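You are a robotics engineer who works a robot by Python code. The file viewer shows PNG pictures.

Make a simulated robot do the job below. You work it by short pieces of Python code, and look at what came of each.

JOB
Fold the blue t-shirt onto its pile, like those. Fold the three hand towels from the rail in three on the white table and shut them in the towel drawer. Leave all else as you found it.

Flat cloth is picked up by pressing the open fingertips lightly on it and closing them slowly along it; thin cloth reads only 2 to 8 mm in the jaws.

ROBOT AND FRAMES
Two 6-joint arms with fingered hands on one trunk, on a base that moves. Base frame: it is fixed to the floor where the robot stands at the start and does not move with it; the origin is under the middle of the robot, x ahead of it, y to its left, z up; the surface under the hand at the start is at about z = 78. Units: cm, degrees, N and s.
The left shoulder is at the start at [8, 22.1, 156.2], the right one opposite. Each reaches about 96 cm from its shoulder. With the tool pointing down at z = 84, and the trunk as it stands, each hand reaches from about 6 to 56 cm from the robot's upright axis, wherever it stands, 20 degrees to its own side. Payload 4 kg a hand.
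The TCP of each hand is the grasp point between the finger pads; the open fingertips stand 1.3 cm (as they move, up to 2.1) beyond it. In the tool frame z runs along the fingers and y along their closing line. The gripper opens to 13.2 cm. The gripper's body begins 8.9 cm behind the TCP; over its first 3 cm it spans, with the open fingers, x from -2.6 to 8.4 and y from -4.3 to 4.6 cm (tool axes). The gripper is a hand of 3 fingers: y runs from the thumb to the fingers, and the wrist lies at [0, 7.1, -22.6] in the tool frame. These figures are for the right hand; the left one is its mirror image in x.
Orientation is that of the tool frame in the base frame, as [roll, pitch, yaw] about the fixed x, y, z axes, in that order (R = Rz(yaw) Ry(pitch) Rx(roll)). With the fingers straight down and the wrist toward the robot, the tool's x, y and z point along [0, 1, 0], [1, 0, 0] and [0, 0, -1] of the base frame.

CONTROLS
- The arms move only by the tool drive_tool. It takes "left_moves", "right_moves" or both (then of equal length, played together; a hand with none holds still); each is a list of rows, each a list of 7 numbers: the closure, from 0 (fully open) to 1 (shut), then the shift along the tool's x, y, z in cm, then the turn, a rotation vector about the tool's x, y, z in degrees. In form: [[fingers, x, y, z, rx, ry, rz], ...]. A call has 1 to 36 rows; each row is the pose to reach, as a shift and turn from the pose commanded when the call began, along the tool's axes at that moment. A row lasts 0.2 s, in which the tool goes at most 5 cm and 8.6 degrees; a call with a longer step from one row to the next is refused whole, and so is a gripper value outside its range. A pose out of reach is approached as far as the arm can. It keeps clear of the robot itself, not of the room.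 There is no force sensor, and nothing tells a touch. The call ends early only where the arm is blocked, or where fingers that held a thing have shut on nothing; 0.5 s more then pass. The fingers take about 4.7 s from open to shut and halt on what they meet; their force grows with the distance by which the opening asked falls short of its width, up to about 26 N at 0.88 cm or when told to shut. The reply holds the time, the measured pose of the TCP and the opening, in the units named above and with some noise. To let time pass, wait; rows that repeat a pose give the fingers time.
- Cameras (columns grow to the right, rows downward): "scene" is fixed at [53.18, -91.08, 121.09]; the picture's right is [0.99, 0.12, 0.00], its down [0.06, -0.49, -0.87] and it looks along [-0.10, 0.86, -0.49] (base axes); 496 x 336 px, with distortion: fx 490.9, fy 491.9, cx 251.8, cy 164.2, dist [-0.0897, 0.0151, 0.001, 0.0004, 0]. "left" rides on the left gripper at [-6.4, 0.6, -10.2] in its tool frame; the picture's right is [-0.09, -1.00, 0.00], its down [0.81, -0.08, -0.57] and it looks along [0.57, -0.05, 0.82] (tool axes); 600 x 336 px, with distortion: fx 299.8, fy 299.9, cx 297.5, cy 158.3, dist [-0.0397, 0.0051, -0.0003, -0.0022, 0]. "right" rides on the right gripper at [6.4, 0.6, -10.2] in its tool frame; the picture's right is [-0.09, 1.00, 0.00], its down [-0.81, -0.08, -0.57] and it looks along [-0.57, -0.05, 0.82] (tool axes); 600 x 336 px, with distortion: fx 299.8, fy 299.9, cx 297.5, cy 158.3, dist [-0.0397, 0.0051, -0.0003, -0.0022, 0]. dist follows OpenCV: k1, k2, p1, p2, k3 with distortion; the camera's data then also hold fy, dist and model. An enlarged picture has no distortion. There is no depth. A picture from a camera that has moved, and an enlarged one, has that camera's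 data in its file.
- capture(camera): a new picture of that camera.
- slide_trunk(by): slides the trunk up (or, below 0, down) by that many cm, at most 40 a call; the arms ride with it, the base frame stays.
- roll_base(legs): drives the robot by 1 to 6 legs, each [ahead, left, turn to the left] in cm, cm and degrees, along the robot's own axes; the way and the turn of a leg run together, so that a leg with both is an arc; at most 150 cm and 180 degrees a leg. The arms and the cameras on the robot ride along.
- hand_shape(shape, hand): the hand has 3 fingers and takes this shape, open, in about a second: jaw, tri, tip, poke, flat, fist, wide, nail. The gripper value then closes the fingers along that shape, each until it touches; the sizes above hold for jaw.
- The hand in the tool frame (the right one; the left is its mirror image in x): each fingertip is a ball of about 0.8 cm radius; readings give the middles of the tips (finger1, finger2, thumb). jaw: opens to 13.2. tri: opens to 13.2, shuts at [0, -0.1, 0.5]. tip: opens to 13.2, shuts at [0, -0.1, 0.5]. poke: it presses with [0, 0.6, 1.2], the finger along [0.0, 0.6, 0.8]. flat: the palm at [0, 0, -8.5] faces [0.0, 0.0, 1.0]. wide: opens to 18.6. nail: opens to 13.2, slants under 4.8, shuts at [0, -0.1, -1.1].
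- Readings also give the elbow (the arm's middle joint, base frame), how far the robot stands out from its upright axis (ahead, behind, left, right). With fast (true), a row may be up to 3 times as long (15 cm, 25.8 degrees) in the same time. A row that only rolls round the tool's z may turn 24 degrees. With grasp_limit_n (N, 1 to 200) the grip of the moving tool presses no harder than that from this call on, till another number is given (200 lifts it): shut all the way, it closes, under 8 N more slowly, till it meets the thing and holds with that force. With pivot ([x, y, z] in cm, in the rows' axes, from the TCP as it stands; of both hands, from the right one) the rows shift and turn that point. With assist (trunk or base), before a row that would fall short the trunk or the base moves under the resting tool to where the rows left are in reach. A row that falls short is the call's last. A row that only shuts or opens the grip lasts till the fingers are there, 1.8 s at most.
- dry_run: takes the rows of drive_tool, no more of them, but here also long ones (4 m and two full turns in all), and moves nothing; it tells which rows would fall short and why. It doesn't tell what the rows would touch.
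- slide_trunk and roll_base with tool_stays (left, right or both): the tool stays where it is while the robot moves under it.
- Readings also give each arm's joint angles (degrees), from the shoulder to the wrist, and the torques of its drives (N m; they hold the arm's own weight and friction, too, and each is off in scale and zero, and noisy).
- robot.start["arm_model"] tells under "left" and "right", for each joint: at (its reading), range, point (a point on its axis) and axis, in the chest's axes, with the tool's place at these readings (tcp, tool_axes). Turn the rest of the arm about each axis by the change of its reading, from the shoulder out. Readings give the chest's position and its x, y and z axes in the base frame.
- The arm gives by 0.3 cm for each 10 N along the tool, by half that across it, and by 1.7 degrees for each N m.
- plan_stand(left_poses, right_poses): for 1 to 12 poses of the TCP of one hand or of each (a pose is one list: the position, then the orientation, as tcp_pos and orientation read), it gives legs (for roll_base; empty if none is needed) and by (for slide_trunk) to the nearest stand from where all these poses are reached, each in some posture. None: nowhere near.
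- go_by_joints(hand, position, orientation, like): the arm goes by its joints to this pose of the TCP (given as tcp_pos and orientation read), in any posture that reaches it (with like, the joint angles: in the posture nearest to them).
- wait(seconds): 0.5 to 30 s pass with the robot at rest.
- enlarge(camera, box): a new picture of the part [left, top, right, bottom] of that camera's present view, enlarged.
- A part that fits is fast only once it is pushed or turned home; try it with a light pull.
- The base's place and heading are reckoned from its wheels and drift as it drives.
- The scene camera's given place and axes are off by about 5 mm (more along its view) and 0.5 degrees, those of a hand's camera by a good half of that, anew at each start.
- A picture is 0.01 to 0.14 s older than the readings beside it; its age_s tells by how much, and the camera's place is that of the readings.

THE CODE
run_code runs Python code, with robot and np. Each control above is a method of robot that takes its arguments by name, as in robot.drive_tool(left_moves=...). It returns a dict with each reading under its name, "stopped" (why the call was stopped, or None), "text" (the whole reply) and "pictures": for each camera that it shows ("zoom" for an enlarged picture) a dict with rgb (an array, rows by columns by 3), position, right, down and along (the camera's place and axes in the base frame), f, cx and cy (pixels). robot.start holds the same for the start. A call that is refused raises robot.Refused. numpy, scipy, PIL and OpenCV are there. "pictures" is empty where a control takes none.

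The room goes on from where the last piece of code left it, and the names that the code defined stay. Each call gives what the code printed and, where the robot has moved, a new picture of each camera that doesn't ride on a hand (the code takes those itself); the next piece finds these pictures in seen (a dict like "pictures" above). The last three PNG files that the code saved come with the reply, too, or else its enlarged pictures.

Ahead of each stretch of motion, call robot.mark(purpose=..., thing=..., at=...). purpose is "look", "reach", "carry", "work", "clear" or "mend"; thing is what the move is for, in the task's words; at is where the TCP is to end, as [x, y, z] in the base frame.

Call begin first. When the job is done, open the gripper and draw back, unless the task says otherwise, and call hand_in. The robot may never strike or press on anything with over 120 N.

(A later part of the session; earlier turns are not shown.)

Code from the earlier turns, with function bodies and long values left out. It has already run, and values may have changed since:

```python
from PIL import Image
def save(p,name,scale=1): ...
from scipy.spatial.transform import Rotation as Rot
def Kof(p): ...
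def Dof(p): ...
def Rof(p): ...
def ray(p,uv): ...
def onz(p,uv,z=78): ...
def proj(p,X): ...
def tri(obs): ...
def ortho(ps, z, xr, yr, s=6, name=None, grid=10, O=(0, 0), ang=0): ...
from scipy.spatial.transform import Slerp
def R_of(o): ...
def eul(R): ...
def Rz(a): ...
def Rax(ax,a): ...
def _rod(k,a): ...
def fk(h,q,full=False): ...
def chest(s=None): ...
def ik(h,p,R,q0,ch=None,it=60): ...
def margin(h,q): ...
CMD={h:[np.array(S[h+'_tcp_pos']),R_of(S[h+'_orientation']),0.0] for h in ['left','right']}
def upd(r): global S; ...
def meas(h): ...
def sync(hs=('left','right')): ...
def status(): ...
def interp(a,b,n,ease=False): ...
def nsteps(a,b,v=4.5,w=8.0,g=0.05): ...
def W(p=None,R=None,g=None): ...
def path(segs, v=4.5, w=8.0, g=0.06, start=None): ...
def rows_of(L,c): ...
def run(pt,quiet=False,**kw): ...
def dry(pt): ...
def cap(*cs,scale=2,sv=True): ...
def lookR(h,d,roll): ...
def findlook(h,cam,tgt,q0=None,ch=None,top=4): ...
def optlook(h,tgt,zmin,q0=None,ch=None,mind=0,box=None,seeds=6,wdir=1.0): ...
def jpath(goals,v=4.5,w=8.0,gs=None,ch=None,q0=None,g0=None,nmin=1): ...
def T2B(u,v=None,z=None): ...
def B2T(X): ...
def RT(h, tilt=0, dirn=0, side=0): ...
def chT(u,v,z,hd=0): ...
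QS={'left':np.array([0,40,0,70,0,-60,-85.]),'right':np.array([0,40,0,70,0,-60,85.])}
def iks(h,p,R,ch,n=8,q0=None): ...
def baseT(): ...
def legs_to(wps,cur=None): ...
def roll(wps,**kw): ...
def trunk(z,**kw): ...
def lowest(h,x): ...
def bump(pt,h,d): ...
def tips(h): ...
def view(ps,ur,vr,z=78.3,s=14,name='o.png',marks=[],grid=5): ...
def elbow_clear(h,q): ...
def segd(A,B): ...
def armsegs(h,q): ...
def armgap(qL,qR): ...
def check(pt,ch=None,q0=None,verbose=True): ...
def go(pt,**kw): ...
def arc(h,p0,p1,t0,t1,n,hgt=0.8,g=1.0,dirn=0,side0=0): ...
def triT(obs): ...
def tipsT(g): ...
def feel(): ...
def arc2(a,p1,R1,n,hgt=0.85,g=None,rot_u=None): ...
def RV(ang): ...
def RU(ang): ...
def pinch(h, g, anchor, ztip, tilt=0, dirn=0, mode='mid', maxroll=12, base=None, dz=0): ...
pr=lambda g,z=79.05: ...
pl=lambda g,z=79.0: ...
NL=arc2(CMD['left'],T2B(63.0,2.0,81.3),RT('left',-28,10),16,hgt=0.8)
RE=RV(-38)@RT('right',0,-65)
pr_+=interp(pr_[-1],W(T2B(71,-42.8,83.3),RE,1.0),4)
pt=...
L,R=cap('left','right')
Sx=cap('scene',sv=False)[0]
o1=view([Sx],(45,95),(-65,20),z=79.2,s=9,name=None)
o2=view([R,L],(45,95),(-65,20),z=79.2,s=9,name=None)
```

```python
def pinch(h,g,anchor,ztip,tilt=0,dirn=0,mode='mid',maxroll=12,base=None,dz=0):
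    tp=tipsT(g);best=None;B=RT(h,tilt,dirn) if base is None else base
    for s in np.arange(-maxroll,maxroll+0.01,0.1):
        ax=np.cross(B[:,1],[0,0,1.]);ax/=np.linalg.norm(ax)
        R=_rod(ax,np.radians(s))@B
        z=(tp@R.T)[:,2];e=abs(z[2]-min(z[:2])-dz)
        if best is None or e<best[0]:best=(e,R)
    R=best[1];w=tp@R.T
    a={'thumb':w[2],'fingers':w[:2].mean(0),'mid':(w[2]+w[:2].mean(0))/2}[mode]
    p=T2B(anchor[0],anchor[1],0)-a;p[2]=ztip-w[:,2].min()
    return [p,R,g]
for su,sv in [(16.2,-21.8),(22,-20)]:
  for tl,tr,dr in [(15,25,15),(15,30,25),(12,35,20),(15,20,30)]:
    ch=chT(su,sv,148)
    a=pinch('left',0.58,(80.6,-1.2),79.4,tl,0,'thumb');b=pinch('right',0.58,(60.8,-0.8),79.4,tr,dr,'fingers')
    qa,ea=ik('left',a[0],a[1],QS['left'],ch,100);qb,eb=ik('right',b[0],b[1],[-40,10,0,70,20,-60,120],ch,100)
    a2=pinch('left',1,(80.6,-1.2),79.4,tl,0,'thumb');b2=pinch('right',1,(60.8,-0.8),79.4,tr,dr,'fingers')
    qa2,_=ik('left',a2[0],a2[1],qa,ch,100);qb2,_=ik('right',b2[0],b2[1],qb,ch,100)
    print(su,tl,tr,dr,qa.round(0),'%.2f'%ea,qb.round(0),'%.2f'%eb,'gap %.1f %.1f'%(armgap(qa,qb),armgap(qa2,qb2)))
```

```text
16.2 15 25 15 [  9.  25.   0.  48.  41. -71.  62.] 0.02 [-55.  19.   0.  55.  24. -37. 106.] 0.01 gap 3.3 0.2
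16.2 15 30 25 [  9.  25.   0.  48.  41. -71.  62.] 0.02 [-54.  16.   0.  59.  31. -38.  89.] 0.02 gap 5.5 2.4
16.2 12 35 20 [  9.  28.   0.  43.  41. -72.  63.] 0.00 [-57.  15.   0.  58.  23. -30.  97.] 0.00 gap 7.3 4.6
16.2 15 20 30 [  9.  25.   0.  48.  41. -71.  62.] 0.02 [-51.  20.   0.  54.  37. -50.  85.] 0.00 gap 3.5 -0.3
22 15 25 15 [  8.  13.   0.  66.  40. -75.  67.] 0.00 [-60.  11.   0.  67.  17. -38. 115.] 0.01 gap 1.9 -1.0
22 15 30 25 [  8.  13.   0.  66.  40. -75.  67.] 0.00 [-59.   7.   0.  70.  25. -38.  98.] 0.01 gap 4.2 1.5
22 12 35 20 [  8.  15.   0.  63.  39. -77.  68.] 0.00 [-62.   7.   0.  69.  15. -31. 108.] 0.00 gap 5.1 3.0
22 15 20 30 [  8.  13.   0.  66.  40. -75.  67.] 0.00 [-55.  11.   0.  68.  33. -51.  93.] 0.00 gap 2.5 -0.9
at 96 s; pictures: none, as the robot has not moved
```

```python
AL=(80.9,-1.2);AR=(62.2,-0.9)
pl=lambda g,z:pinch('left',g,AL,z,13,0,'thumb');pr=lambda g,z:pinch('right',g,AR,z,36,14,'fingers')
a,b=pl(1,79.4),pr(1,79.4)
q0={'left':ik('left',a[0],a[1],[9,25,0,48,41,-71,62.])[0],'right':ik('right',b[0],b[1],[-57,15,0,58,23,-30,97.])[0]}
for rl,rr in [(45,25),(55,35)]:
    HA={'left':arc2(a,T2B(80.0,-47.5,83),RU(rl)@RT('left',25,0),24),'right':arc2(b,T2B(61.2,-47.5,83),RU(rr)@RT('right',25,0),24)}
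    check(HA,q0=q0);print([B2T(HA[h][-1][0]+HA[h][-1][1]@[0,7.1,-22.6]) for h in HA])
ha,hb=pl(0.58,86),pr(0.58,87)
qL=ik('left',ha[0],ha[1],q0['left'])[0];qR=ik('right',hb[0],hb[1],q0['right'])[0]
pt=jpath({'left':qL,'right':qR},gs={'left':0.58,'right':0.58},nmin=12);check(pt)
print([round(lowest(h,x)) for h in pt for x in pt[h]])
robot.mark(purpose='reach',thing='blue t-shirt (hem)',at=list(map(float,hb[0])))
r=go(pt)
L,R=cap('left','right')
o1=view([L],(50,90),(-20,20),z=79.4,s=14,name=None,marks=B2T(tips('left')));o2=view([R],(50,90),(-20,20),z=79.4,s=14,name=None,marks=B2T(tips('right')))
Image.fromarray(np.hstack([o1,o2])).save('o.png');feel()
```

```text
left rows 24 err 12.23 margin 15 maxstep 25 column 17.3 lowest joint z 106 end q [-50.  49.   0.  17. -12. -49. 125.] bad [17, 18, 19, 20, 21, 22, 23]
right rows 24 err 0.00 margin 16 maxstep 8 column 12.2 lowest joint z 99 end q [ 34.  -4.   0.  80.  66. -97.  48.] bad []
arm gap -0.9
[array([ 70.45, -56.96, 102.5 ]), array([ 51.65, -62.59,  98.56])]
left rows 24 err 14.06 margin 21 maxstep 19 column 17.3 lowest joint z 106 end q [-52.  46.   0.  23. -16. -57. 124.] bad [16, 17, 18, 19, 20, 21, 22, 23]
right rows 24 err 0.00 margin 12 maxstep 8 column 12.2 lowest joint z 96 end q [  37.    1.    0.   70.   73. -102.   46.] bad []
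arm gap -0.7
[array([ 70.45, -60.21, 100.56]), array([ 51.65, -65.06,  95.71])]
left rows 14 err 0.00 margin 22 maxstep 5 column 17.3 lowest joint z 109 end q [  8.  25.   0.  60.  39. -82.  72.] bad []
right rows 14 err 0.00 margin 31 maxstep 4 column 17.1 lowest joint z 107 end q [-56.  13.   0.  73.  11. -41. 112.] bad []
arm gap 1.5
[99, 97, 96, 95, 94, 92, 91, 90, 89, 88, 87, 87, 86, 85, 99, 98, 97, 95, 94, 93, 92, 91, 90, 89, 89, 88, 87, 86]
t 99.9 stopped None base [9.08, -25.54, -16.9] chest z 147.98
  left [78.03, -21.25, 86.53] [176.7, 13.0, 162.2] gap 5.5 q [8.7, 24.0, 0.0, 61.9, 38.7, -82.3, 71.8] cmd-meas [-0.03 -0.07  0.02]
  right [59.19, -15.46, 87.66] [172.5, -35.6, 1.3] gap 5.47 q [-56.1, 13.0, 0.0, 74.0, 10.5, -41.1, 112.2] cmd-meas [-0.07  0.06  0.03]
pic 47 left [ 81.8  -22.5   97.89] [-0.36  0.11 -0.93]
pic 48 right [ 58.46 -14.79  99.6 ] [ 0.01 -0.05 -1.  ]
left tips [[82.08, 6.07, 86.51], [79.75, 6.15, 85.98], [80.96, -1.2, 85.94]] cmd-meas z 0.02 tq [0.61, 17.49, 0.66, 7.61, 0.57, 0.27, -0.19] ft [[-1.16, 3.57, 0.49], [1.23, 3.62, 0.49], [-0.04, -3.72, 0.4]] gap 5.5
right tips [[63.2, -0.43, 88.36], [61.34, -1.09, 86.97], [60.46, 6.08, 86.94]] cmd-meas z 0.03 tq [0.05, 13.43, 0.13, 7.52, 0.08, 0.58, -0.01] ft [[1.25, 3.42, 0.49], [-1.16, 3.46, 0.48], [-0.02, -3.67, 0.39]] gap 5.47
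at 100 s; pictures: scene, left.png, right.png, o.png
```

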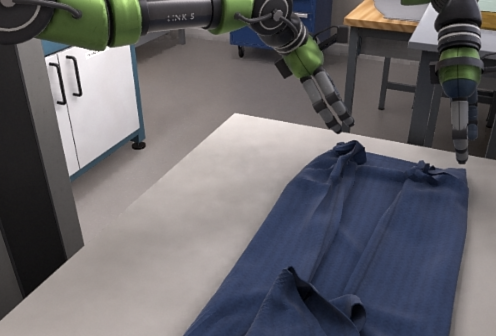

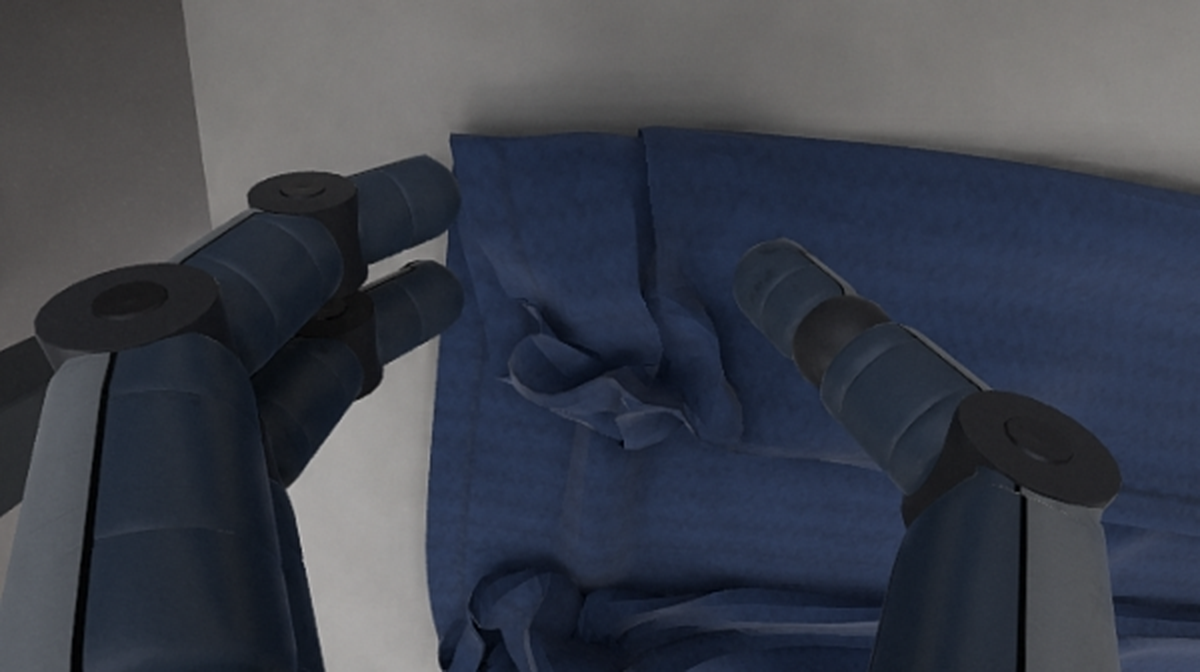

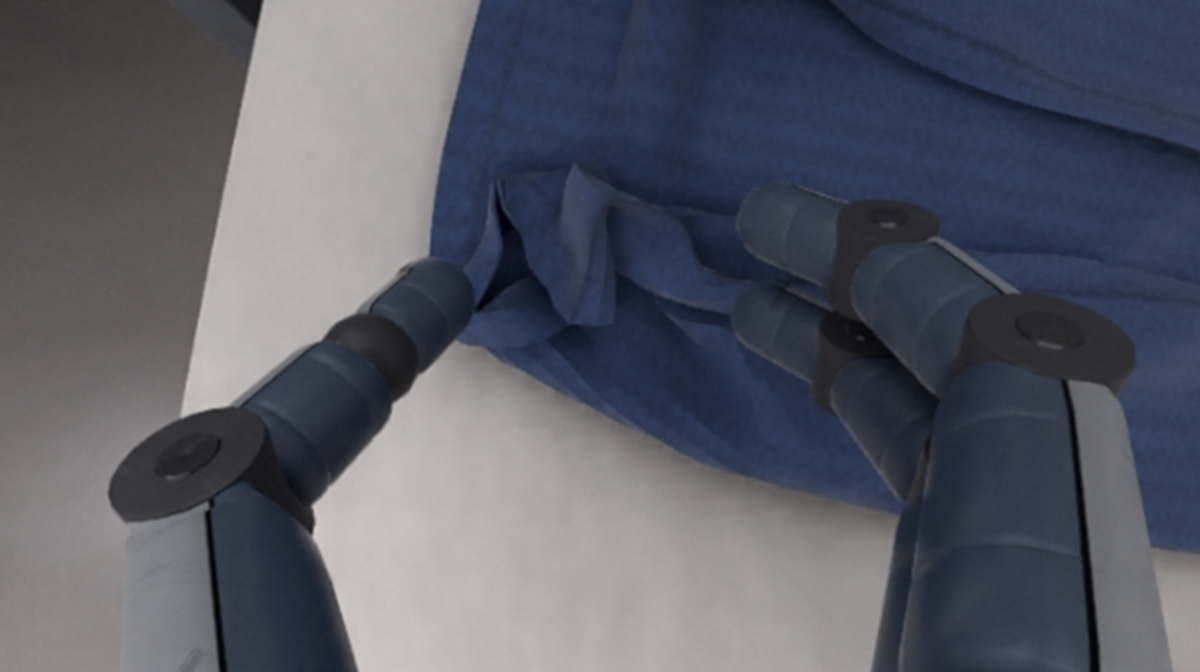

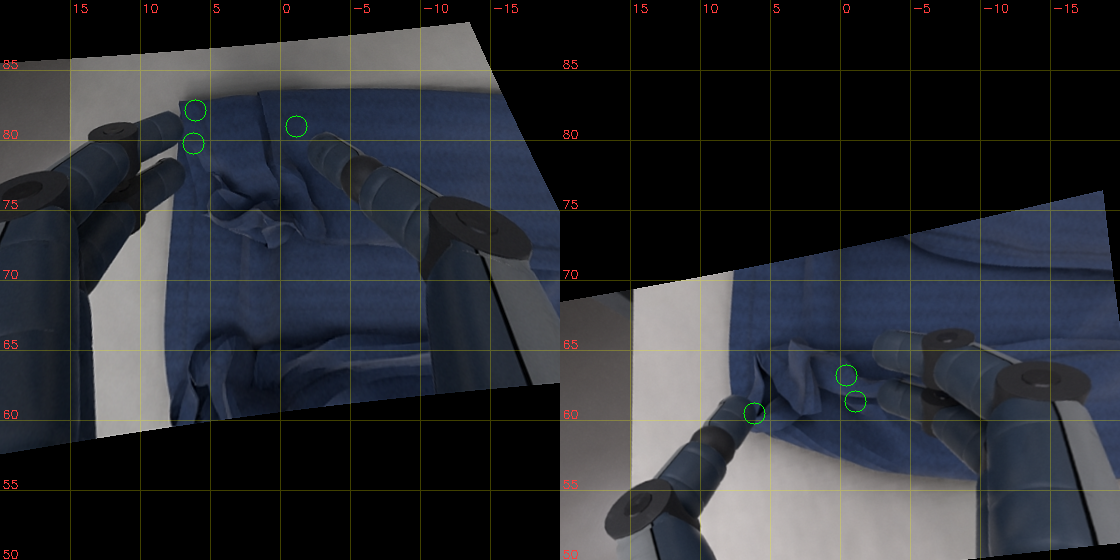

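```python
for st in [(22,-22,148,-25),(23,-23,148,-35),(22,-22,141,-25),(23,-23,148,-45)]:
  for rl,rr,tl,tr in [(35,25,20,30),(45,25,10,35)]:
    HA={'left':arc2(a,T2B(80.0,-47.5,83),RU(rl)@RT('left',tl,0),24),'right':arc2(b,T2B(61.2,-47.5,83),RU(rr)@RT('right',tr,0),24)}
    print(st,rl,rr,tl,tr)
    c1=check({h:L[:11] for h,L in HA.items()},q0=q0,verbose=False);print('first',[round(c1[h][i],1) for h in HA for i in (0,1)],round(c1['gap'],1))
    ch=chT(st[0],st[1],st[2],st[3])
    q1={h:ik(h,HA[h][10][0],HA[h][10][1],c1[h][3],ch,100)[0] for h in HA}
    check({h:L[10:] for h,L in HA.items()},ch,q1)
```

```text
(22, -22, 148, -25) 35 25 20 30
first [np.float64(0.0), 26.0, np.float64(0.0), 24.0] -0.2
left rows 14 err 1.18 margin 5 maxstep 21 column 17.3 lowest joint z 105 end q [-30.  50.   0.   7. -12. -43. 140.] bad [13]
right rows 14 err 0.00 margin 24 maxstep 7 column 15.1 lowest joint z 98 end q [  4.  -2.   0.  77.  70. -89.  45.] bad []
arm gap -0.3
(22, -22, 148, -25) 45 25 10 35
first [np.float64(0.0), 23.8, np.float64(0.0), 23.8] -0.2
left rows 14 err 4.75 margin 12 maxstep 20 column 17.3 lowest joint z 107 end q [-29.  43.   0.  25.  -8. -62. 139.] bad [11, 12, 13]
right rows 14 err 0.00 margin 26 maxstep 7 column 14.3 lowest joint z 97 end q [  4.  -4.   0.  77.  73. -87.  40.] bad []
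arm gap -1.2
(23, -23, 148, -35) 35 25 20 30
first [np.float64(0.0), 26.0, np.float64(0.0), 24.0] -0.2
left rows 14 err 0.01 margin 15 maxstep 10 column 17.3 lowest joint z 104 end q [-21.  29.   0.  46. -10. -61. 137.] bad []
right rows 14 err 0.00 margin 27 maxstep 7 column 17.0 lowest joint z 98 end q [ -9.   2.   0.  72.  71. -87.  46.] bad []
arm gap -1.5
(23, -23, 148, -35) 45 25 10 35
first [np.float64(0.0), 23.8, np.float64(0.0), 23.8] -0.2
left rows 14 err 1.57 margin 10 maxstep 21 column 17.3 lowest joint z 105 end q [-20.  42.   0.  22.  -9. -63. 142.] bad [13]
right rows 14 err 0.00 margin 30 maxstep 7 column 16.4 lowest joint z 97 end q [ -8.  -0.   0.  73.  74. -84.  41.] bad []
arm gap -2.2
(22, -22, 141, -25) 35 25 20 30
first [np.float64(0.0), 26.0, np.float64(0.0), 24.0] -0.2
left rows 14 err 0.01 margin 5 maxstep 9 column 17.3 lowest joint z 104 end q [-30.  37.   0.  44.  -9. -67. 135.] bad []
right rows 14 err 0.00 margin 18 maxstep 6 column 15.9 lowest joint z 98 end q [  4.  -5.   0.  92.  71. -93.  57.] bad []
arm gap -3.0
(22, -22, 141, -25) 45 25 10 35
first [np.float64(0.0), 23.8, np.float64(0.0), 23.8] -0.2
left rows 14 err 2.20 margin 1 maxstep 29 column 17.3 lowest joint z 105 end q [-29.  57.   0.   6.  -9. -61. 141.] bad [12, 13]
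right rows 14 err 0.00 margin 17 maxstep 6 column 14.8 lowest joint z 97 end q [  4.  -8.   0.  93.  73. -90.  52.] bad []
arm gap -3.6
(23, -23, 148, -45) 35 25 20 30
first [np.float64(0.0), 26.0, np.float64(0.0), 24.0] -0.2
left rows 14 err 0.00 margin 13 maxstep 8 column 17.3 lowest joint z 104 end q [-10.  20.   0.  60. -10. -66. 136.] bad []
right rows 14 err 0.00 margin 27 maxstep 8 column 16.9 lowest joint z 98 end q [-20.   9.   0.  63.  71. -86.  44.] bad []
arm gap -2.7
(23, -23, 148, -45) 45 25 10 35
first [np.float64(0.0), 23.8, np.float64(0.0), 23.8] -0.2
left rows 14 err 0.01 margin 8 maxstep 14 column 17.3 lowest joint z 104 end q [-10.  35.   0.  34. -10. -69. 141.] bad []
right rows 14 err 0.00 margin 30 maxstep 8 column 16.9 lowest joint z 97 end q [-19.   7.   0.  65.  74. -83.  40.] bad []
arm gap -3.2
at 100 s; pictures: none, as the robot has not moved
```

```python
def gapinfo(qL,qR):
    nm=['upper','fore','hand','fing','cam']
    return min((round(segd(a[:2],b[:2])-a[2]-b[2],1),nm[i],nm[j]) for i,a in enumerate(armsegs('left',qL)) for j,b in enumerate(armsegs('right',qR)))
import itertools
def tryHA(st,rl,rr,tl,tr,dl,dr,k=10,show=False):
    HA={'left':arc2(a,T2B(80.3,-47.5,83),RU(rl)@RT('left',tl,dl),24),'right':arc2(b,T2B(61.0,-47.5,83),RU(rr)@RT('right',tr,dr),24)}
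    q=dict(q0);worst=0;gm=(99,);mm=99;ch=chest()
    for i in list(range(1,k+1,3))+list(range(k,24,3))+[23]:
        if i==k and ch[0][0]<12 and 'sw' in q: ch=chT(st[0],st[1],st[2],st[3])
        if i==k: q['sw']=1
        for h in HA:
            q[h],e=ik(h,HA[h][i][0],HA[h][i][1],q[h],ch,40);worst=max(worst,e);mm=min(mm,margin(h,q[h]))
        g=gapinfo(q['left'],q['right']);gm=min(gm,g+(i,))
        if show: print(i,g,q['left'].round(0),q['right'].round(0))
    return round(worst,1),round(mm),gm,HA
for st in [(24,-23,148,-35),(24,-23,145,-28)]:
  for rl,rr,tl,tr,dl,dr in [(30,20,12,50,0,0),(30,20,12,50,0,15),(30,25,8,55,-15,0),(25,25,12,50,-15,10),(30,35,12,50,15,10),(20,30,12,55,0,20)]:
    print(st,rl,rr,tl,tr,dl,dr,tryHA(st,rl,rr,tl,tr,dl,dr)[:3])
```

```text
(24, -23, 148, -35) 30 20 12 50 0 0 (np.float64(0.0), 12, (np.float64(-0.9), 'fore', 'hand', 10))
(24, -23, 148, -35) 30 20 12 50 0 15 (np.float64(0.0), 12, (np.float64(-0.5), 'fore', 'cam', 10))
(24, -23, 148, -35) 30 25 8 55 -15 0 (np.float64(0.0), 6, (np.float64(-0.8), 'fore', 'hand', 10))
(24, -23, 148, -35) 25 25 12 50 -15 10 (np.float64(0.0), 8, (np.float64(0.1), 'fore', 'hand', 10))
(24, -23, 148, -35) 30 35 12 50 15 10 (np.float64(0.0), 17, (np.float64(0.1), 'fore', 'hand', 10))
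(24, -23, 148, -35) 20 30 12 55 0 20 (np.float64(0.0), 13, (np.float64(1.3), 'fore', 'hand', 10))
(24, -23, 145, -28) 30 20 12 50 0 0 (np.float64(0.0), 8, (np.float64(-1.5), 'fore', 'hand', 10))
(24, -23, 145, -28) 30 20 12 50 0 15 (np.float64(0.0), 8, (np.float64(-0.8), 'fore', 'hand', 10))
(24, -23, 145, -28) 30 25 8 55 -15 0 (np.float64(0.0), 3, (np.float64(-1.2), 'fore', 'hand', 10))
(24, -23, 145, -28) 25 25 12 50 -15 10 (np.float64(0.0), 5, (np.float64(-0.3), 'fore', 'hand', 10))
(24, -23, 145, -28) 30 35 12 50 15 10 (np.float64(0.0), 12, (np.float64(-0.5), 'fore', 'hand', 10))
(24, -23, 145, -28) 20 30 12 55 0 20 (np.float64(0.0), 10, (np.float64(0.8), 'fore', 'hand', 10))
at 100 s; pictures: none, as the robot has not moved
```

```python
def tryHA(st,rl,rr,tl,tr,dl,dr,k=14,show=False,lead=1.0):
    HA={'left':arc2(a,T2B(80.3,-47.5,83),RU(rl)@RT('left',tl,dl),24),'right':arc2(b,T2B(61.0,-47.5,83),RU(rr)@RT('right',tr,dr),24,rot_u=lambda u:min(1,u*lead))}
    q=dict(q0);worst=0;gm=(99,);mm=99
    seq=[(i,chest()) for i in list(range(1,k,3))+[k]]+[(i,chT(*st)) for i in list(range(k,24,3))+[23]]
    for i,ch in seq:
        for h in HA:
            q[h],e=ik(h,HA[h][i][0],HA[h][i][1],q[h],ch,40);worst=max(worst,e);mm=min(mm,margin(h,q[h]))
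        g=gapinfo(q['left'],q['right']);gm=min(gm,g+(i,))
        if show: print(i,g,q['left'].round(0),q['right'].round(0),round(elbow_clear('right',q['right']),1))
    return round(float(worst),1),round(mm),gm,HA
for st in [(24,-23,148,-35),(26,-23,148,-25)]:
  for rl,rr,tl,tr,dl,dr in [(30,30,15,52,0,15),(35,35,20,55,10,20)]:
   for k in (13,14,15):
    print(st,rl,rr,tl,tr,dl,dr,k,tryHA(st,rl,rr,tl,tr,dl,dr,k,lead=2)[:3])
x=tryHA((24,-23,148,-32),30,30,15,52,0,15,14,True,2)
```

```text
(24, -23, 148, -35) 30 30 15 52 0 15 13 (0.0, 16, (np.float64(3.2), 'fore', 'fore', 1))
(24, -23, 148, -35) 30 30 15 52 0 15 14 (0.0, 18, (np.float64(3.2), 'fore', 'fore', 1))
(24, -23, 148, -35) 30 30 15 52 0 15 15 (0.0, 18, (np.float64(3.2), 'fore', 'fore', 1))
(24, -23, 148, -35) 35 35 20 55 10 20 13 (0.0, 11, (np.float64(3.6), 'fore', 'cam', 4))
(24, -23, 148, -35) 35 35 20 55 10 20 14 (0.0, 11, (np.float64(3.6), 'fore', 'cam', 4))
(24, -23, 148, -35) 35 35 20 55 10 20 15 (0.0, 11, (np.float64(3.6), 'fore', 'cam', 4))
(26, -23, 148, -25) 30 30 15 52 0 15 13 (0.0, 13, (np.float64(3.2), 'fore', 'fore', 1))
(26, -23, 148, -25) 30 30 15 52 0 15 14 (0.0, 13, (np.float64(3.2), 'fore', 'fore', 1))
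(26, -23, 148, -25) 30 30 15 52 0 15 15 (0.0, 13, (np.float64(3.2), 'fore', 'fore', 1))
(26, -23, 148, -25) 35 35 20 55 10 20 13 (0.0, 6, (np.float64(3.6), 'fore', 'cam', 4))
(26, -23, 148, -25) 35 35 20 55 10 20 14 (0.0, 7, (np.float64(3.6), 'fore', 'cam', 4))
(26, -23, 148, -25) 35 35 20 55 10 20 15 (0.0, 7, (np.float64(3.6), 'fore', 'cam', 4))
1 (np.float64(3.2), 'fore', 'fore') [ -0.  24.   0.  61.  28. -75.  79.] [-53.   8.   0.  75.  14. -34. 106.] 17.1
4 (np.float64(3.6), 'fore', 'cam') [ -6.  23.   0.  75.  23. -84.  89.] [-48.  -3.   0.  95.  27. -34.  96.] 17.1
7 (np.float64(4.3), 'fore', 'cam') [-14.  25.   0.  80.  19. -89.  99.] [-36. -14.   0. 109.  52. -36.  73.] 16.2
10 (np.float64(7.3), 'fore', 'hand') [-23.  31.   0.  76.  14. -89. 108.] [-16. -22.   0. 114.  82. -49.  46.] 13.2
13 (np.float64(10.6), 'fore', 'cam') [-32.  39.   0.  62.   9. -82. 115.] [  8. -24.   0. 113.  89. -73.  40.] 8.5
14 (np.float64(11.0), 'hand', 'fing') [-35.  42.   0.  55.   8. -78. 117.] [ 15. -23.   0. 111.  89. -80.  39.] 7.6
14 (np.float64(8.3), 'fore', 'hand') [ -7.   9.   0. 107.   7. -97. 123.] [-25. -17.   0. 106.  89. -73.  40.] 14.8
17 (np.float64(11.0), 'hand', 'fing') [-15.  16.   0.  91.   2. -88. 129.] [ -9. -13.   0.  96.  89. -88.  34.] 14.2
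20 (np.float64(11.0), 'hand', 'fing') [-20.  22.   0.  71.  -1. -76. 133.] [ -1.  -6.   0.  80.  87. -96.  23.] 16.9
23 (np.float64(10.9), 'hand', 'fing') [-22.  29.   0.  47.  -3. -61. 136.] [  2.   2.   0.  55.  84. -97.   8.] 17.1
23 (np.float64(10.9), 'hand', 'fing') [-22.  29.   0.  47.  -3. -61. 136.] [  2.   2.   0.  55.  84. -97.   8.] 17.1
at 100 s; pictures: none, as the robot has not moved
```

```python
AL=(80.8,-1.0);AR=(62.6,-0.7)
pt=path([{'left':pl(0.58,81.2),'right':pr(0.58,81.2),'n':3},{'left':pl(0.58,79.35),'right':pr(0.58,79.35),'n':4}]);check(pt)
r=go(pt);feel()
L,R=cap('left','right',sv=False);Image.fromarray(np.hstack([L['rgb'],R['rgb']])).save('h.png')
```

```text
left rows 7 err 0.02 margin 36 maxstep 5 column 17.3 lowest joint z 102 end q [  9.  29.   0.  41.  41. -71.  62.] bad []
right rows 7 err 0.01 margin 51 maxstep 6 column 17.1 lowest joint z 99 end q [-56.  18.   0.  53.  17. -26. 104.] bad []
arm gap 2.5
t 102.0 stopped None base [9.08, -25.54, -16.9] chest z 147.98
  left [78.04, -21.06, 79.96] [176.7, 13.1, 162.2] gap 5.51 q [8.9, 28.8, 0.0, 42.6, 40.8, -71.2, 62.1] cmd-meas [-0.09 -0.04 -0.05]
  right [59.62, -15.34, 80.24] [172.6, -35.8, 1.2] gap 5.5 q [-55.9, 18.0, 0.0, 53.9, 16.2, -26.2, 105.4] cmd-meas [-0.06  0.01 -0.19]
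left tips [[82.03, 6.25, 79.95], [79.7, 6.33, 79.41], [80.91, -1.02, 79.37]] cmd-meas z -0.05 tq [1.1, 18.02, 0.65, 5.57, 0.51, 0.08, -0.31] ft [[-1.16, 3.57, 0.49], [1.23, 3.62, 0.49], [-0.04, -3.72, 0.4]] gap 5.51
right tips [[63.57, -0.2, 80.93], [61.71, -0.85, 79.54], [60.84, 6.32, 79.53]] cmd-meas z -0.19 tq [0.08, 11.74, -0.1, 5.25, 0.1, 0.23, 0.08] ft [[1.25, 3.42, 0.49], [-1.16, 3.46, 0.48], [-0.02, -3.67, 0.39]] gap 5.5
pic 49 left [ 81.79 -22.3   91.31] [-0.36  0.11 -0.93]
pic 50 right [ 58.87 -14.69  92.19] [ 0.01 -0.05 -1.  ]
at 102 s; pictures: scene, h.png
```

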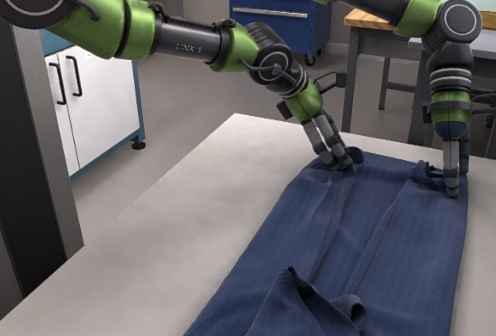

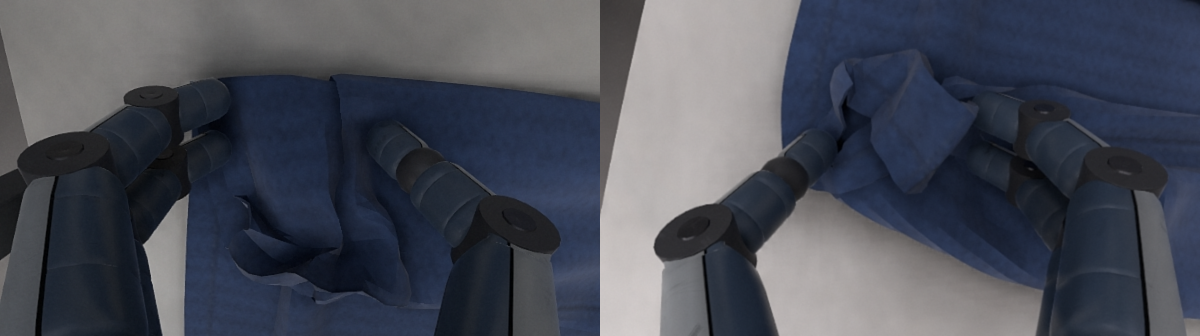

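```python
robot.mark(purpose='work',thing='blue t-shirt (pinch the hem)',at=list(map(float,pr(1,79.3)[0])))
gs=np.r_[np.arange(0.608,0.99,0.028),1.0]
pt={'left':[pl(g,79.12) for g in gs],'right':[pr(g,79.3) for g in gs]};check(pt)
r=go(pt);feel()
L,R=cap('left','right',sv=False);Image.fromarray(np.hstack([L['rgb'],R['rgb']])).save('h.png')
```

```text
left rows 15 err 0.02 margin 38 maxstep 3 column 17.3 lowest joint z 102 end q [  2.  28.   0.  45.  32. -66.  71.] bad []
right rows 15 err 0.01 margin 51 maxstep 2 column 17.1 lowest joint z 99 end q [-55.  17.   0.  56.   9. -31. 108.] bad []
arm gap 4.2
t 105.5 stopped None base [9.08, -25.54, -16.9] chest z 147.98
  left [77.16, -23.73, 79.73] [167.7, 12.8, 160.1] gap 1.25 q [2.0, 26.5, 0.0, 47.1, 31.4, -66.9, 70.9] cmd-meas [-0.04 -0.09 -0.05]
  right [59.45, -18.11, 80.21] [165.1, -35.3, 5.6] gap 1.43 q [-55.2, 16.4, 0.0, 56.8, 8.2, -31.2, 109.3] cmd-meas [-0.04  0.05 -0.01]
left tips [[81.96, 0.89, 79.8], [79.67, 1.03, 79.28], [80.68, -0.8, 79.58]] cmd-meas z -0.05 tq [-0.82, 16.4, 0.86, 6.3, 0.58, 0.1, -0.23] ft [[-1.17, 1.02, 0.42], [1.19, 1.04, 0.42], [0.05, -0.68, 0.0]] gap 1.25
right tips [[63.57, -0.6, 80.83], [61.61, -1.25, 79.54], [61.92, 0.99, 79.98]] cmd-meas z -0.01 tq [0.23, 11.82, 0.13, 6.16, -0.1, 0.35, 0.02] ft [[1.22, 1.09, 0.4], [-1.21, 0.98, 0.23], [-0.01, -0.98, 0.02]] gap 1.43
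pic 51 left [ 80.4  -26.64  90.95] [-0.32  0.24 -0.92]
pic 52 right [ 58.71 -16.18  92.  ] [ 0.01 -0.16 -0.99]
at 106 s; pictures: scene, h.png
```

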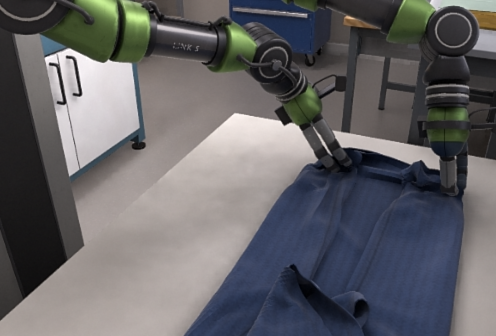

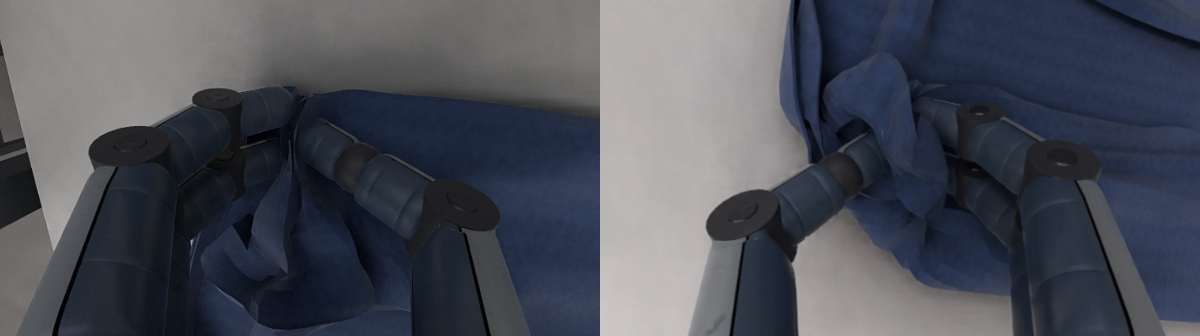

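```python
HA={'left':arc2(CMD['left'],T2B(80.0,-48,83),RU(30)@RT('left',15,0),24,hgt=0.85),'right':arc2(CMD['right'],T2B(60.6,-48,83),RU(30)@RT('right',52,15),24,hgt=0.85,rot_u=lambda u:min(1,2*u))}
pt={h:L[:14] for h,L in HA.items()};check(pt)
robot.mark(purpose='work',thing='blue t-shirt (fold the hem up to the collar)',at=list(map(float,HA['right'][-1][0])))
r=go(pt)
L,R=cap('left','right',sv=False);Image.fromarray(np.hstack([L['rgb'],R['rgb']])).save('h.png')
```

```text
left rows 14 err 0.00 margin 25 maxstep 7 column 17.3 lowest joint z 105 end q [-33.  39.   0.  62.   9. -82. 115.] bad []
right rows 14 err 0.01 margin 33 maxstep 11 column 8.3 lowest joint z 102 end q [  9. -24.   0. 113.  89. -74.  40.] bad []
arm gap 3.1
t 109.8 stopped None base [9.08, -25.54, -16.9] chest z 147.98
  left [67.97, -52.48, 101.4] [156.9, 12.9, 157.4] gap 1.19 q [-32.4, 38.1, 0.0, 64.3, 9.5, -83.4, 115.2] cmd-meas [-0.07  0.04 -0.02]
  right [49.65, -46.82, 101.7] [-131.8, -49.6, -40.5] gap 1.3 q [7.8, -24.5, 0.0, 113.9, 88.9, -72.8, 40.0] cmd-meas [0.01 0.08 0.02]
pic 53 left [ 70.44 -57.26 112.16] [-0.25  0.4  -0.88]
pic 54 right [ 43.96 -52.5  110.64] [ 0.43  0.48 -0.76]
at 110 s; pictures: scene, h.png
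```

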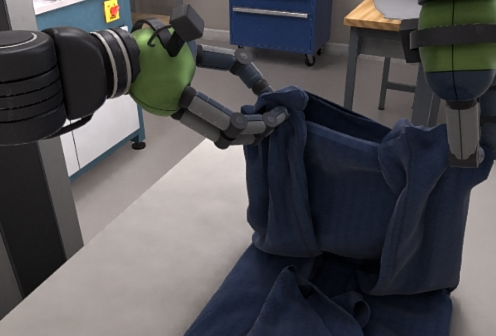

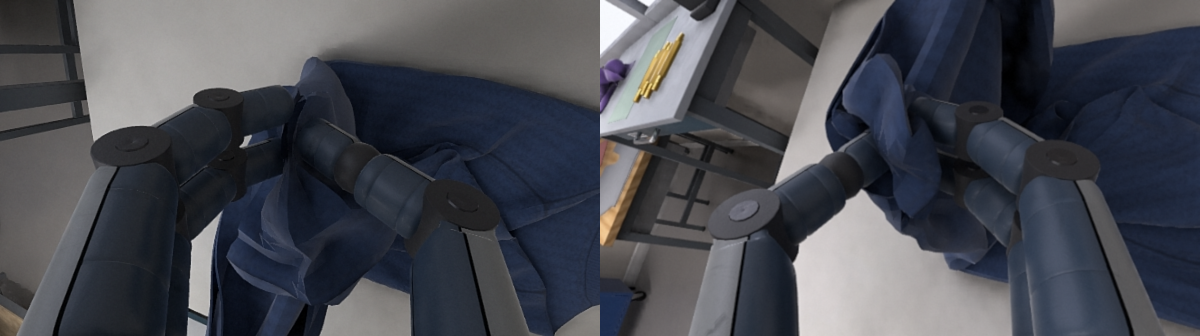

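```python
r=roll([(23,-23,-32)],tool_stays='both')
if not r['stopped']:
    pt={h:L[14:] for h,L in HA.items()};check(pt)
    r=go(pt)
L,R=cap('left','right');Sx=cap('scene',sv=False)[0]
o1=view([Sx],(45,95),(-70,0),z=80,s=9,name=None)
o2=view([R,L],(45,95),(-70,0),z=80,s=9,name=None)
Image.fromarray(np.hstack([o1,o2])).save('o.png')
```

```text
legs [[7.0, 0.7, -32.1]]
t 115.2 stopped None base [14.95, -28.65, -49.0] chest z 147.98
  left [67.9, -52.42, 101.39] [156.8, 12.9, 157.0] gap 1.19 q [-2.8, 8.2, 0.0, 110.3, 8.7, -99.1, 119.8] cmd-meas [0. 0. 0.]
  right [49.63, -46.74, 101.69] [-131.8, -49.4, -40.7] gap 1.3 q [-30.5, -15.4, 0.0, 107.2, 87.9, -66.6, 42.9] cmd-meas [0. 0. 0.]
baseT [ 22.67 -23.03 -32.  ]
left rows 10 err 0.01 margin 18 maxstep 11 column 17.3 lowest joint z 105 end q [-21.  33.   0.  40.  -3. -58. 136.] bad []
right rows 10 err 0.01 margin 17 maxstep 10 column 14.6 lowest joint z 89 end q [  2.   5.   0.  52.  84. -98.   7.] bad []
arm gap 8.2
t 118.2 stopped None base [14.95, -28.65, -49.0] chest z 147.98
  left [62.45, -69.34, 82.99] [149.1, 12.9, 155.6] gap 1.18 q [-21.0, 31.8, 0.0, 43.1, -3.1, -59.3, 135.9] cmd-meas [0.02 0.05 0.01]
  right [43.87, -63.7, 83.03] [-131.7, -49.5, -40.2] gap 1.3 q [2.1, 4.0, 0.0, 54.0, 83.9, -97.5, 7.8] cmd-meas [ 0.05  0.08 -0.03]
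pic 55 left [ 64.38 -75.4   93.21] [-0.21  0.5  -0.84]
pic 56 right [ 38.26 -69.43  91.95] [ 0.42  0.49 -0.76]
pic 57 scene [ 53.19 -91.08 121.09] [-0.1   0.86 -0.49]
at 120 s; pictures: scene, left.png, right.png, o.png
```

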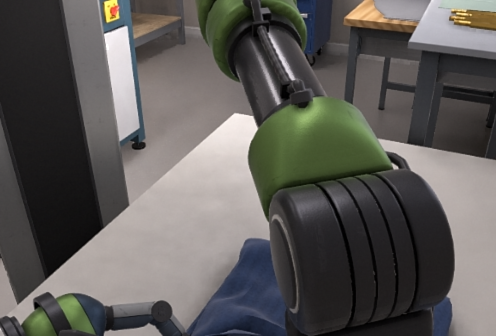

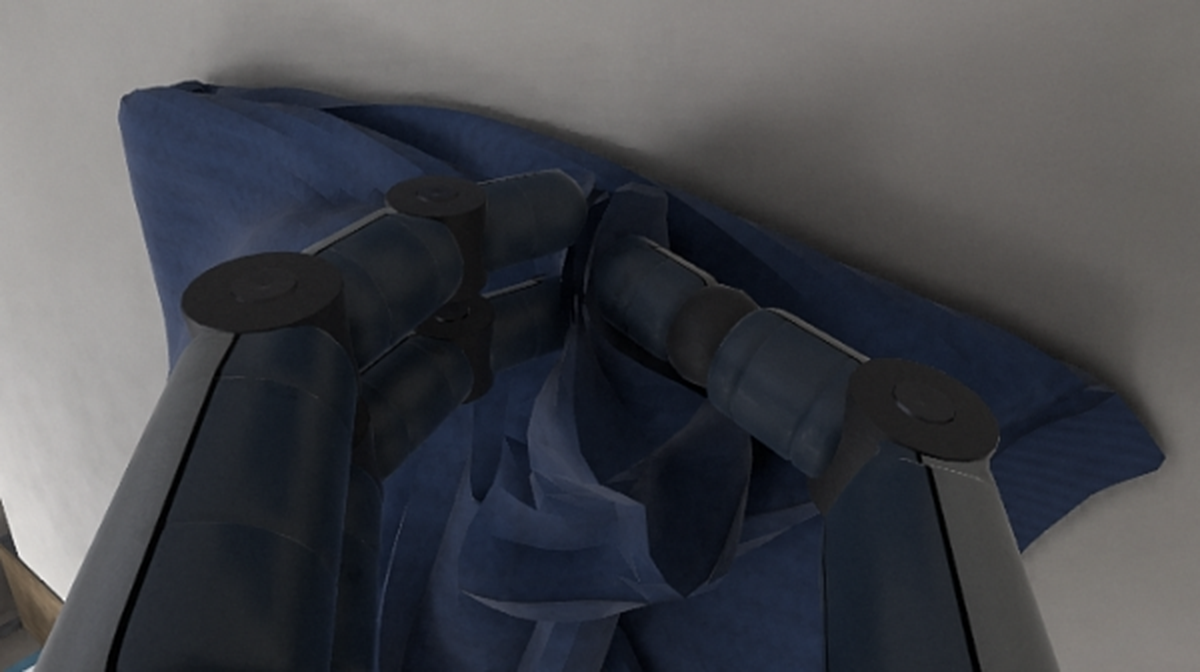

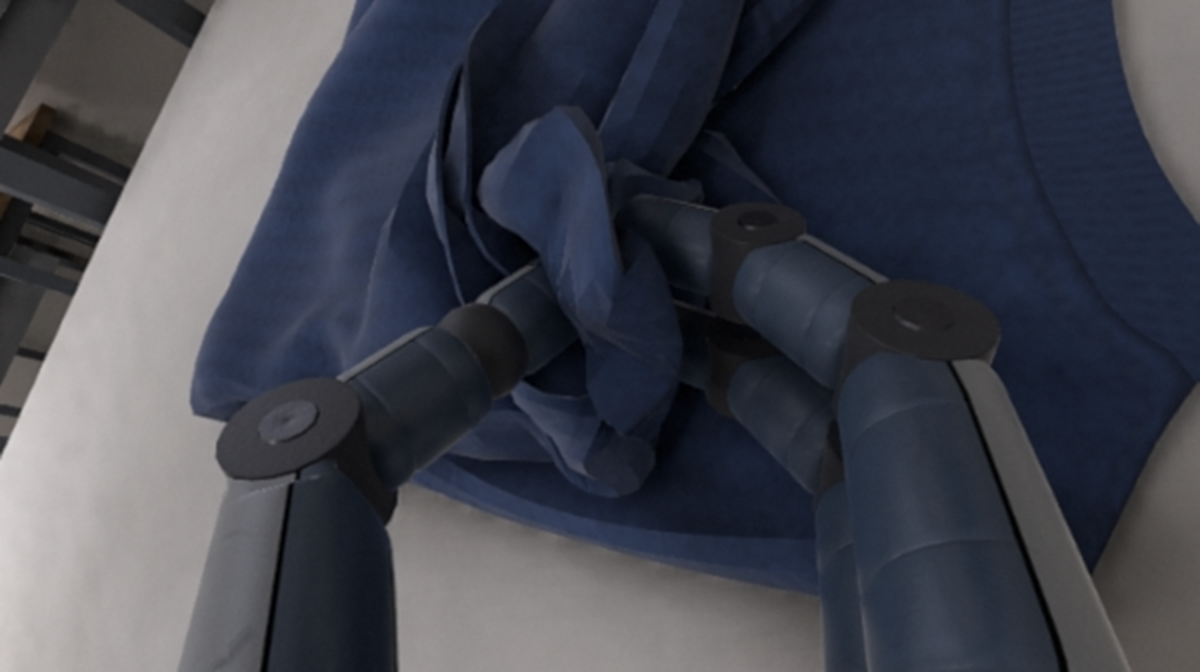

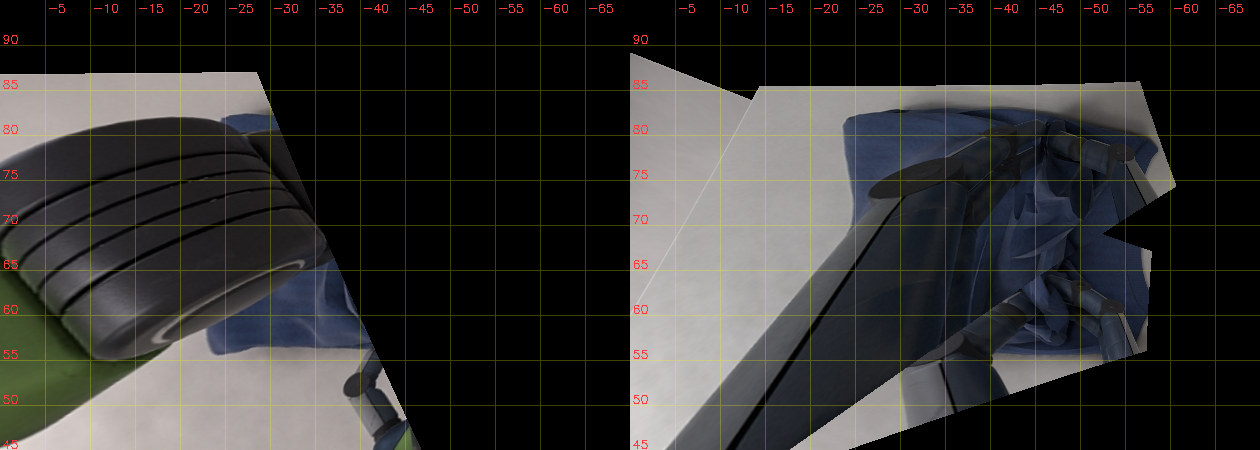

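```python
robot.mark(purpose='clear',thing='blue t-shirt',at=list(map(float,T2B(58,-45,100))))
pt=path([{'left':W(T2B(79.5,-54,82.8),RU(14)@RT('left',18,0),0.66),'right':W(T2B(60.6,-54,82.8),RU(12)@RT('right',45,15),0.66),'n':10},
         {'left':W(T2B(79,-58,83.6),RU(8)@RT('left',20,0)),'right':W(T2B(60.6,-58,83.6),RU(6)@RT('right',42,15)),'n':3},
         {'left':W(T2B(78,-56,91),RU(0)@RT('left',22,0)),'right':W(T2B(60,-57,91),RT('right',40,10)),'n':3},
         {'left':W(T2B(74,-30,103),RT('left',25,-15)),'right':W(T2B(58,-50,104),RT('right',45,-10))}]);check(pt)
r=go(pt)
L,R=cap('left','right');Sx=cap('scene',sv=False)[0]
o1=view([Sx],(45,95),(-70,0),z=80.5,s=9,name=None)
o2=view([R,L],(45,95),(-70,0),z=80.5,s=9,name=None)
Image.fromarray(np.hstack([o1,o2])).save('o.png')
```

```text
left rows 23 err 0.02 margin 17 maxstep 13 column 14.4 lowest joint z 105 end q [  7. -11.   0. 130.  35. -87.  99.] bad []
right rows 23 err 0.00 margin 17 maxstep 9 column 12.9 lowest joint z 90 end q [-13. -19.   0. 130.  48. -78.  68.] bad []
arm gap 6.9
t 125.6 stopped None base [14.95, -28.65, -49.0] chest z 147.98
  left [61.93, -50.39, 102.99] [-180.0, 24.9, 148.2] gap 4.48 q [6.7, -11.3, 0.0, 129.9, 35.0, -87.1, 99.7] cmd-meas [0.07 0.07 0.01]
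  right [40.81, -64.82, 104.02] [179.9, -45.2, -26.9] gap 4.45 q [-13.1, -19.0, 0.0, 129.9, 47.4, -77.6, 67.7] cmd-meas [ 0.04  0.05 -0.02]
pic 58 left [ 63.55 -50.72 114.9 ] [-0.18  0.05 -0.98]
pic 59 right [ 38.14 -64.16 115.68] [ 0.18 -0.03 -0.98]
pic 60 scene [ 53.19 -91.08 121.09] [-0.1   0.86 -0.49]
at 126 s; pictures: scene, left.png, right.png, o.png
```

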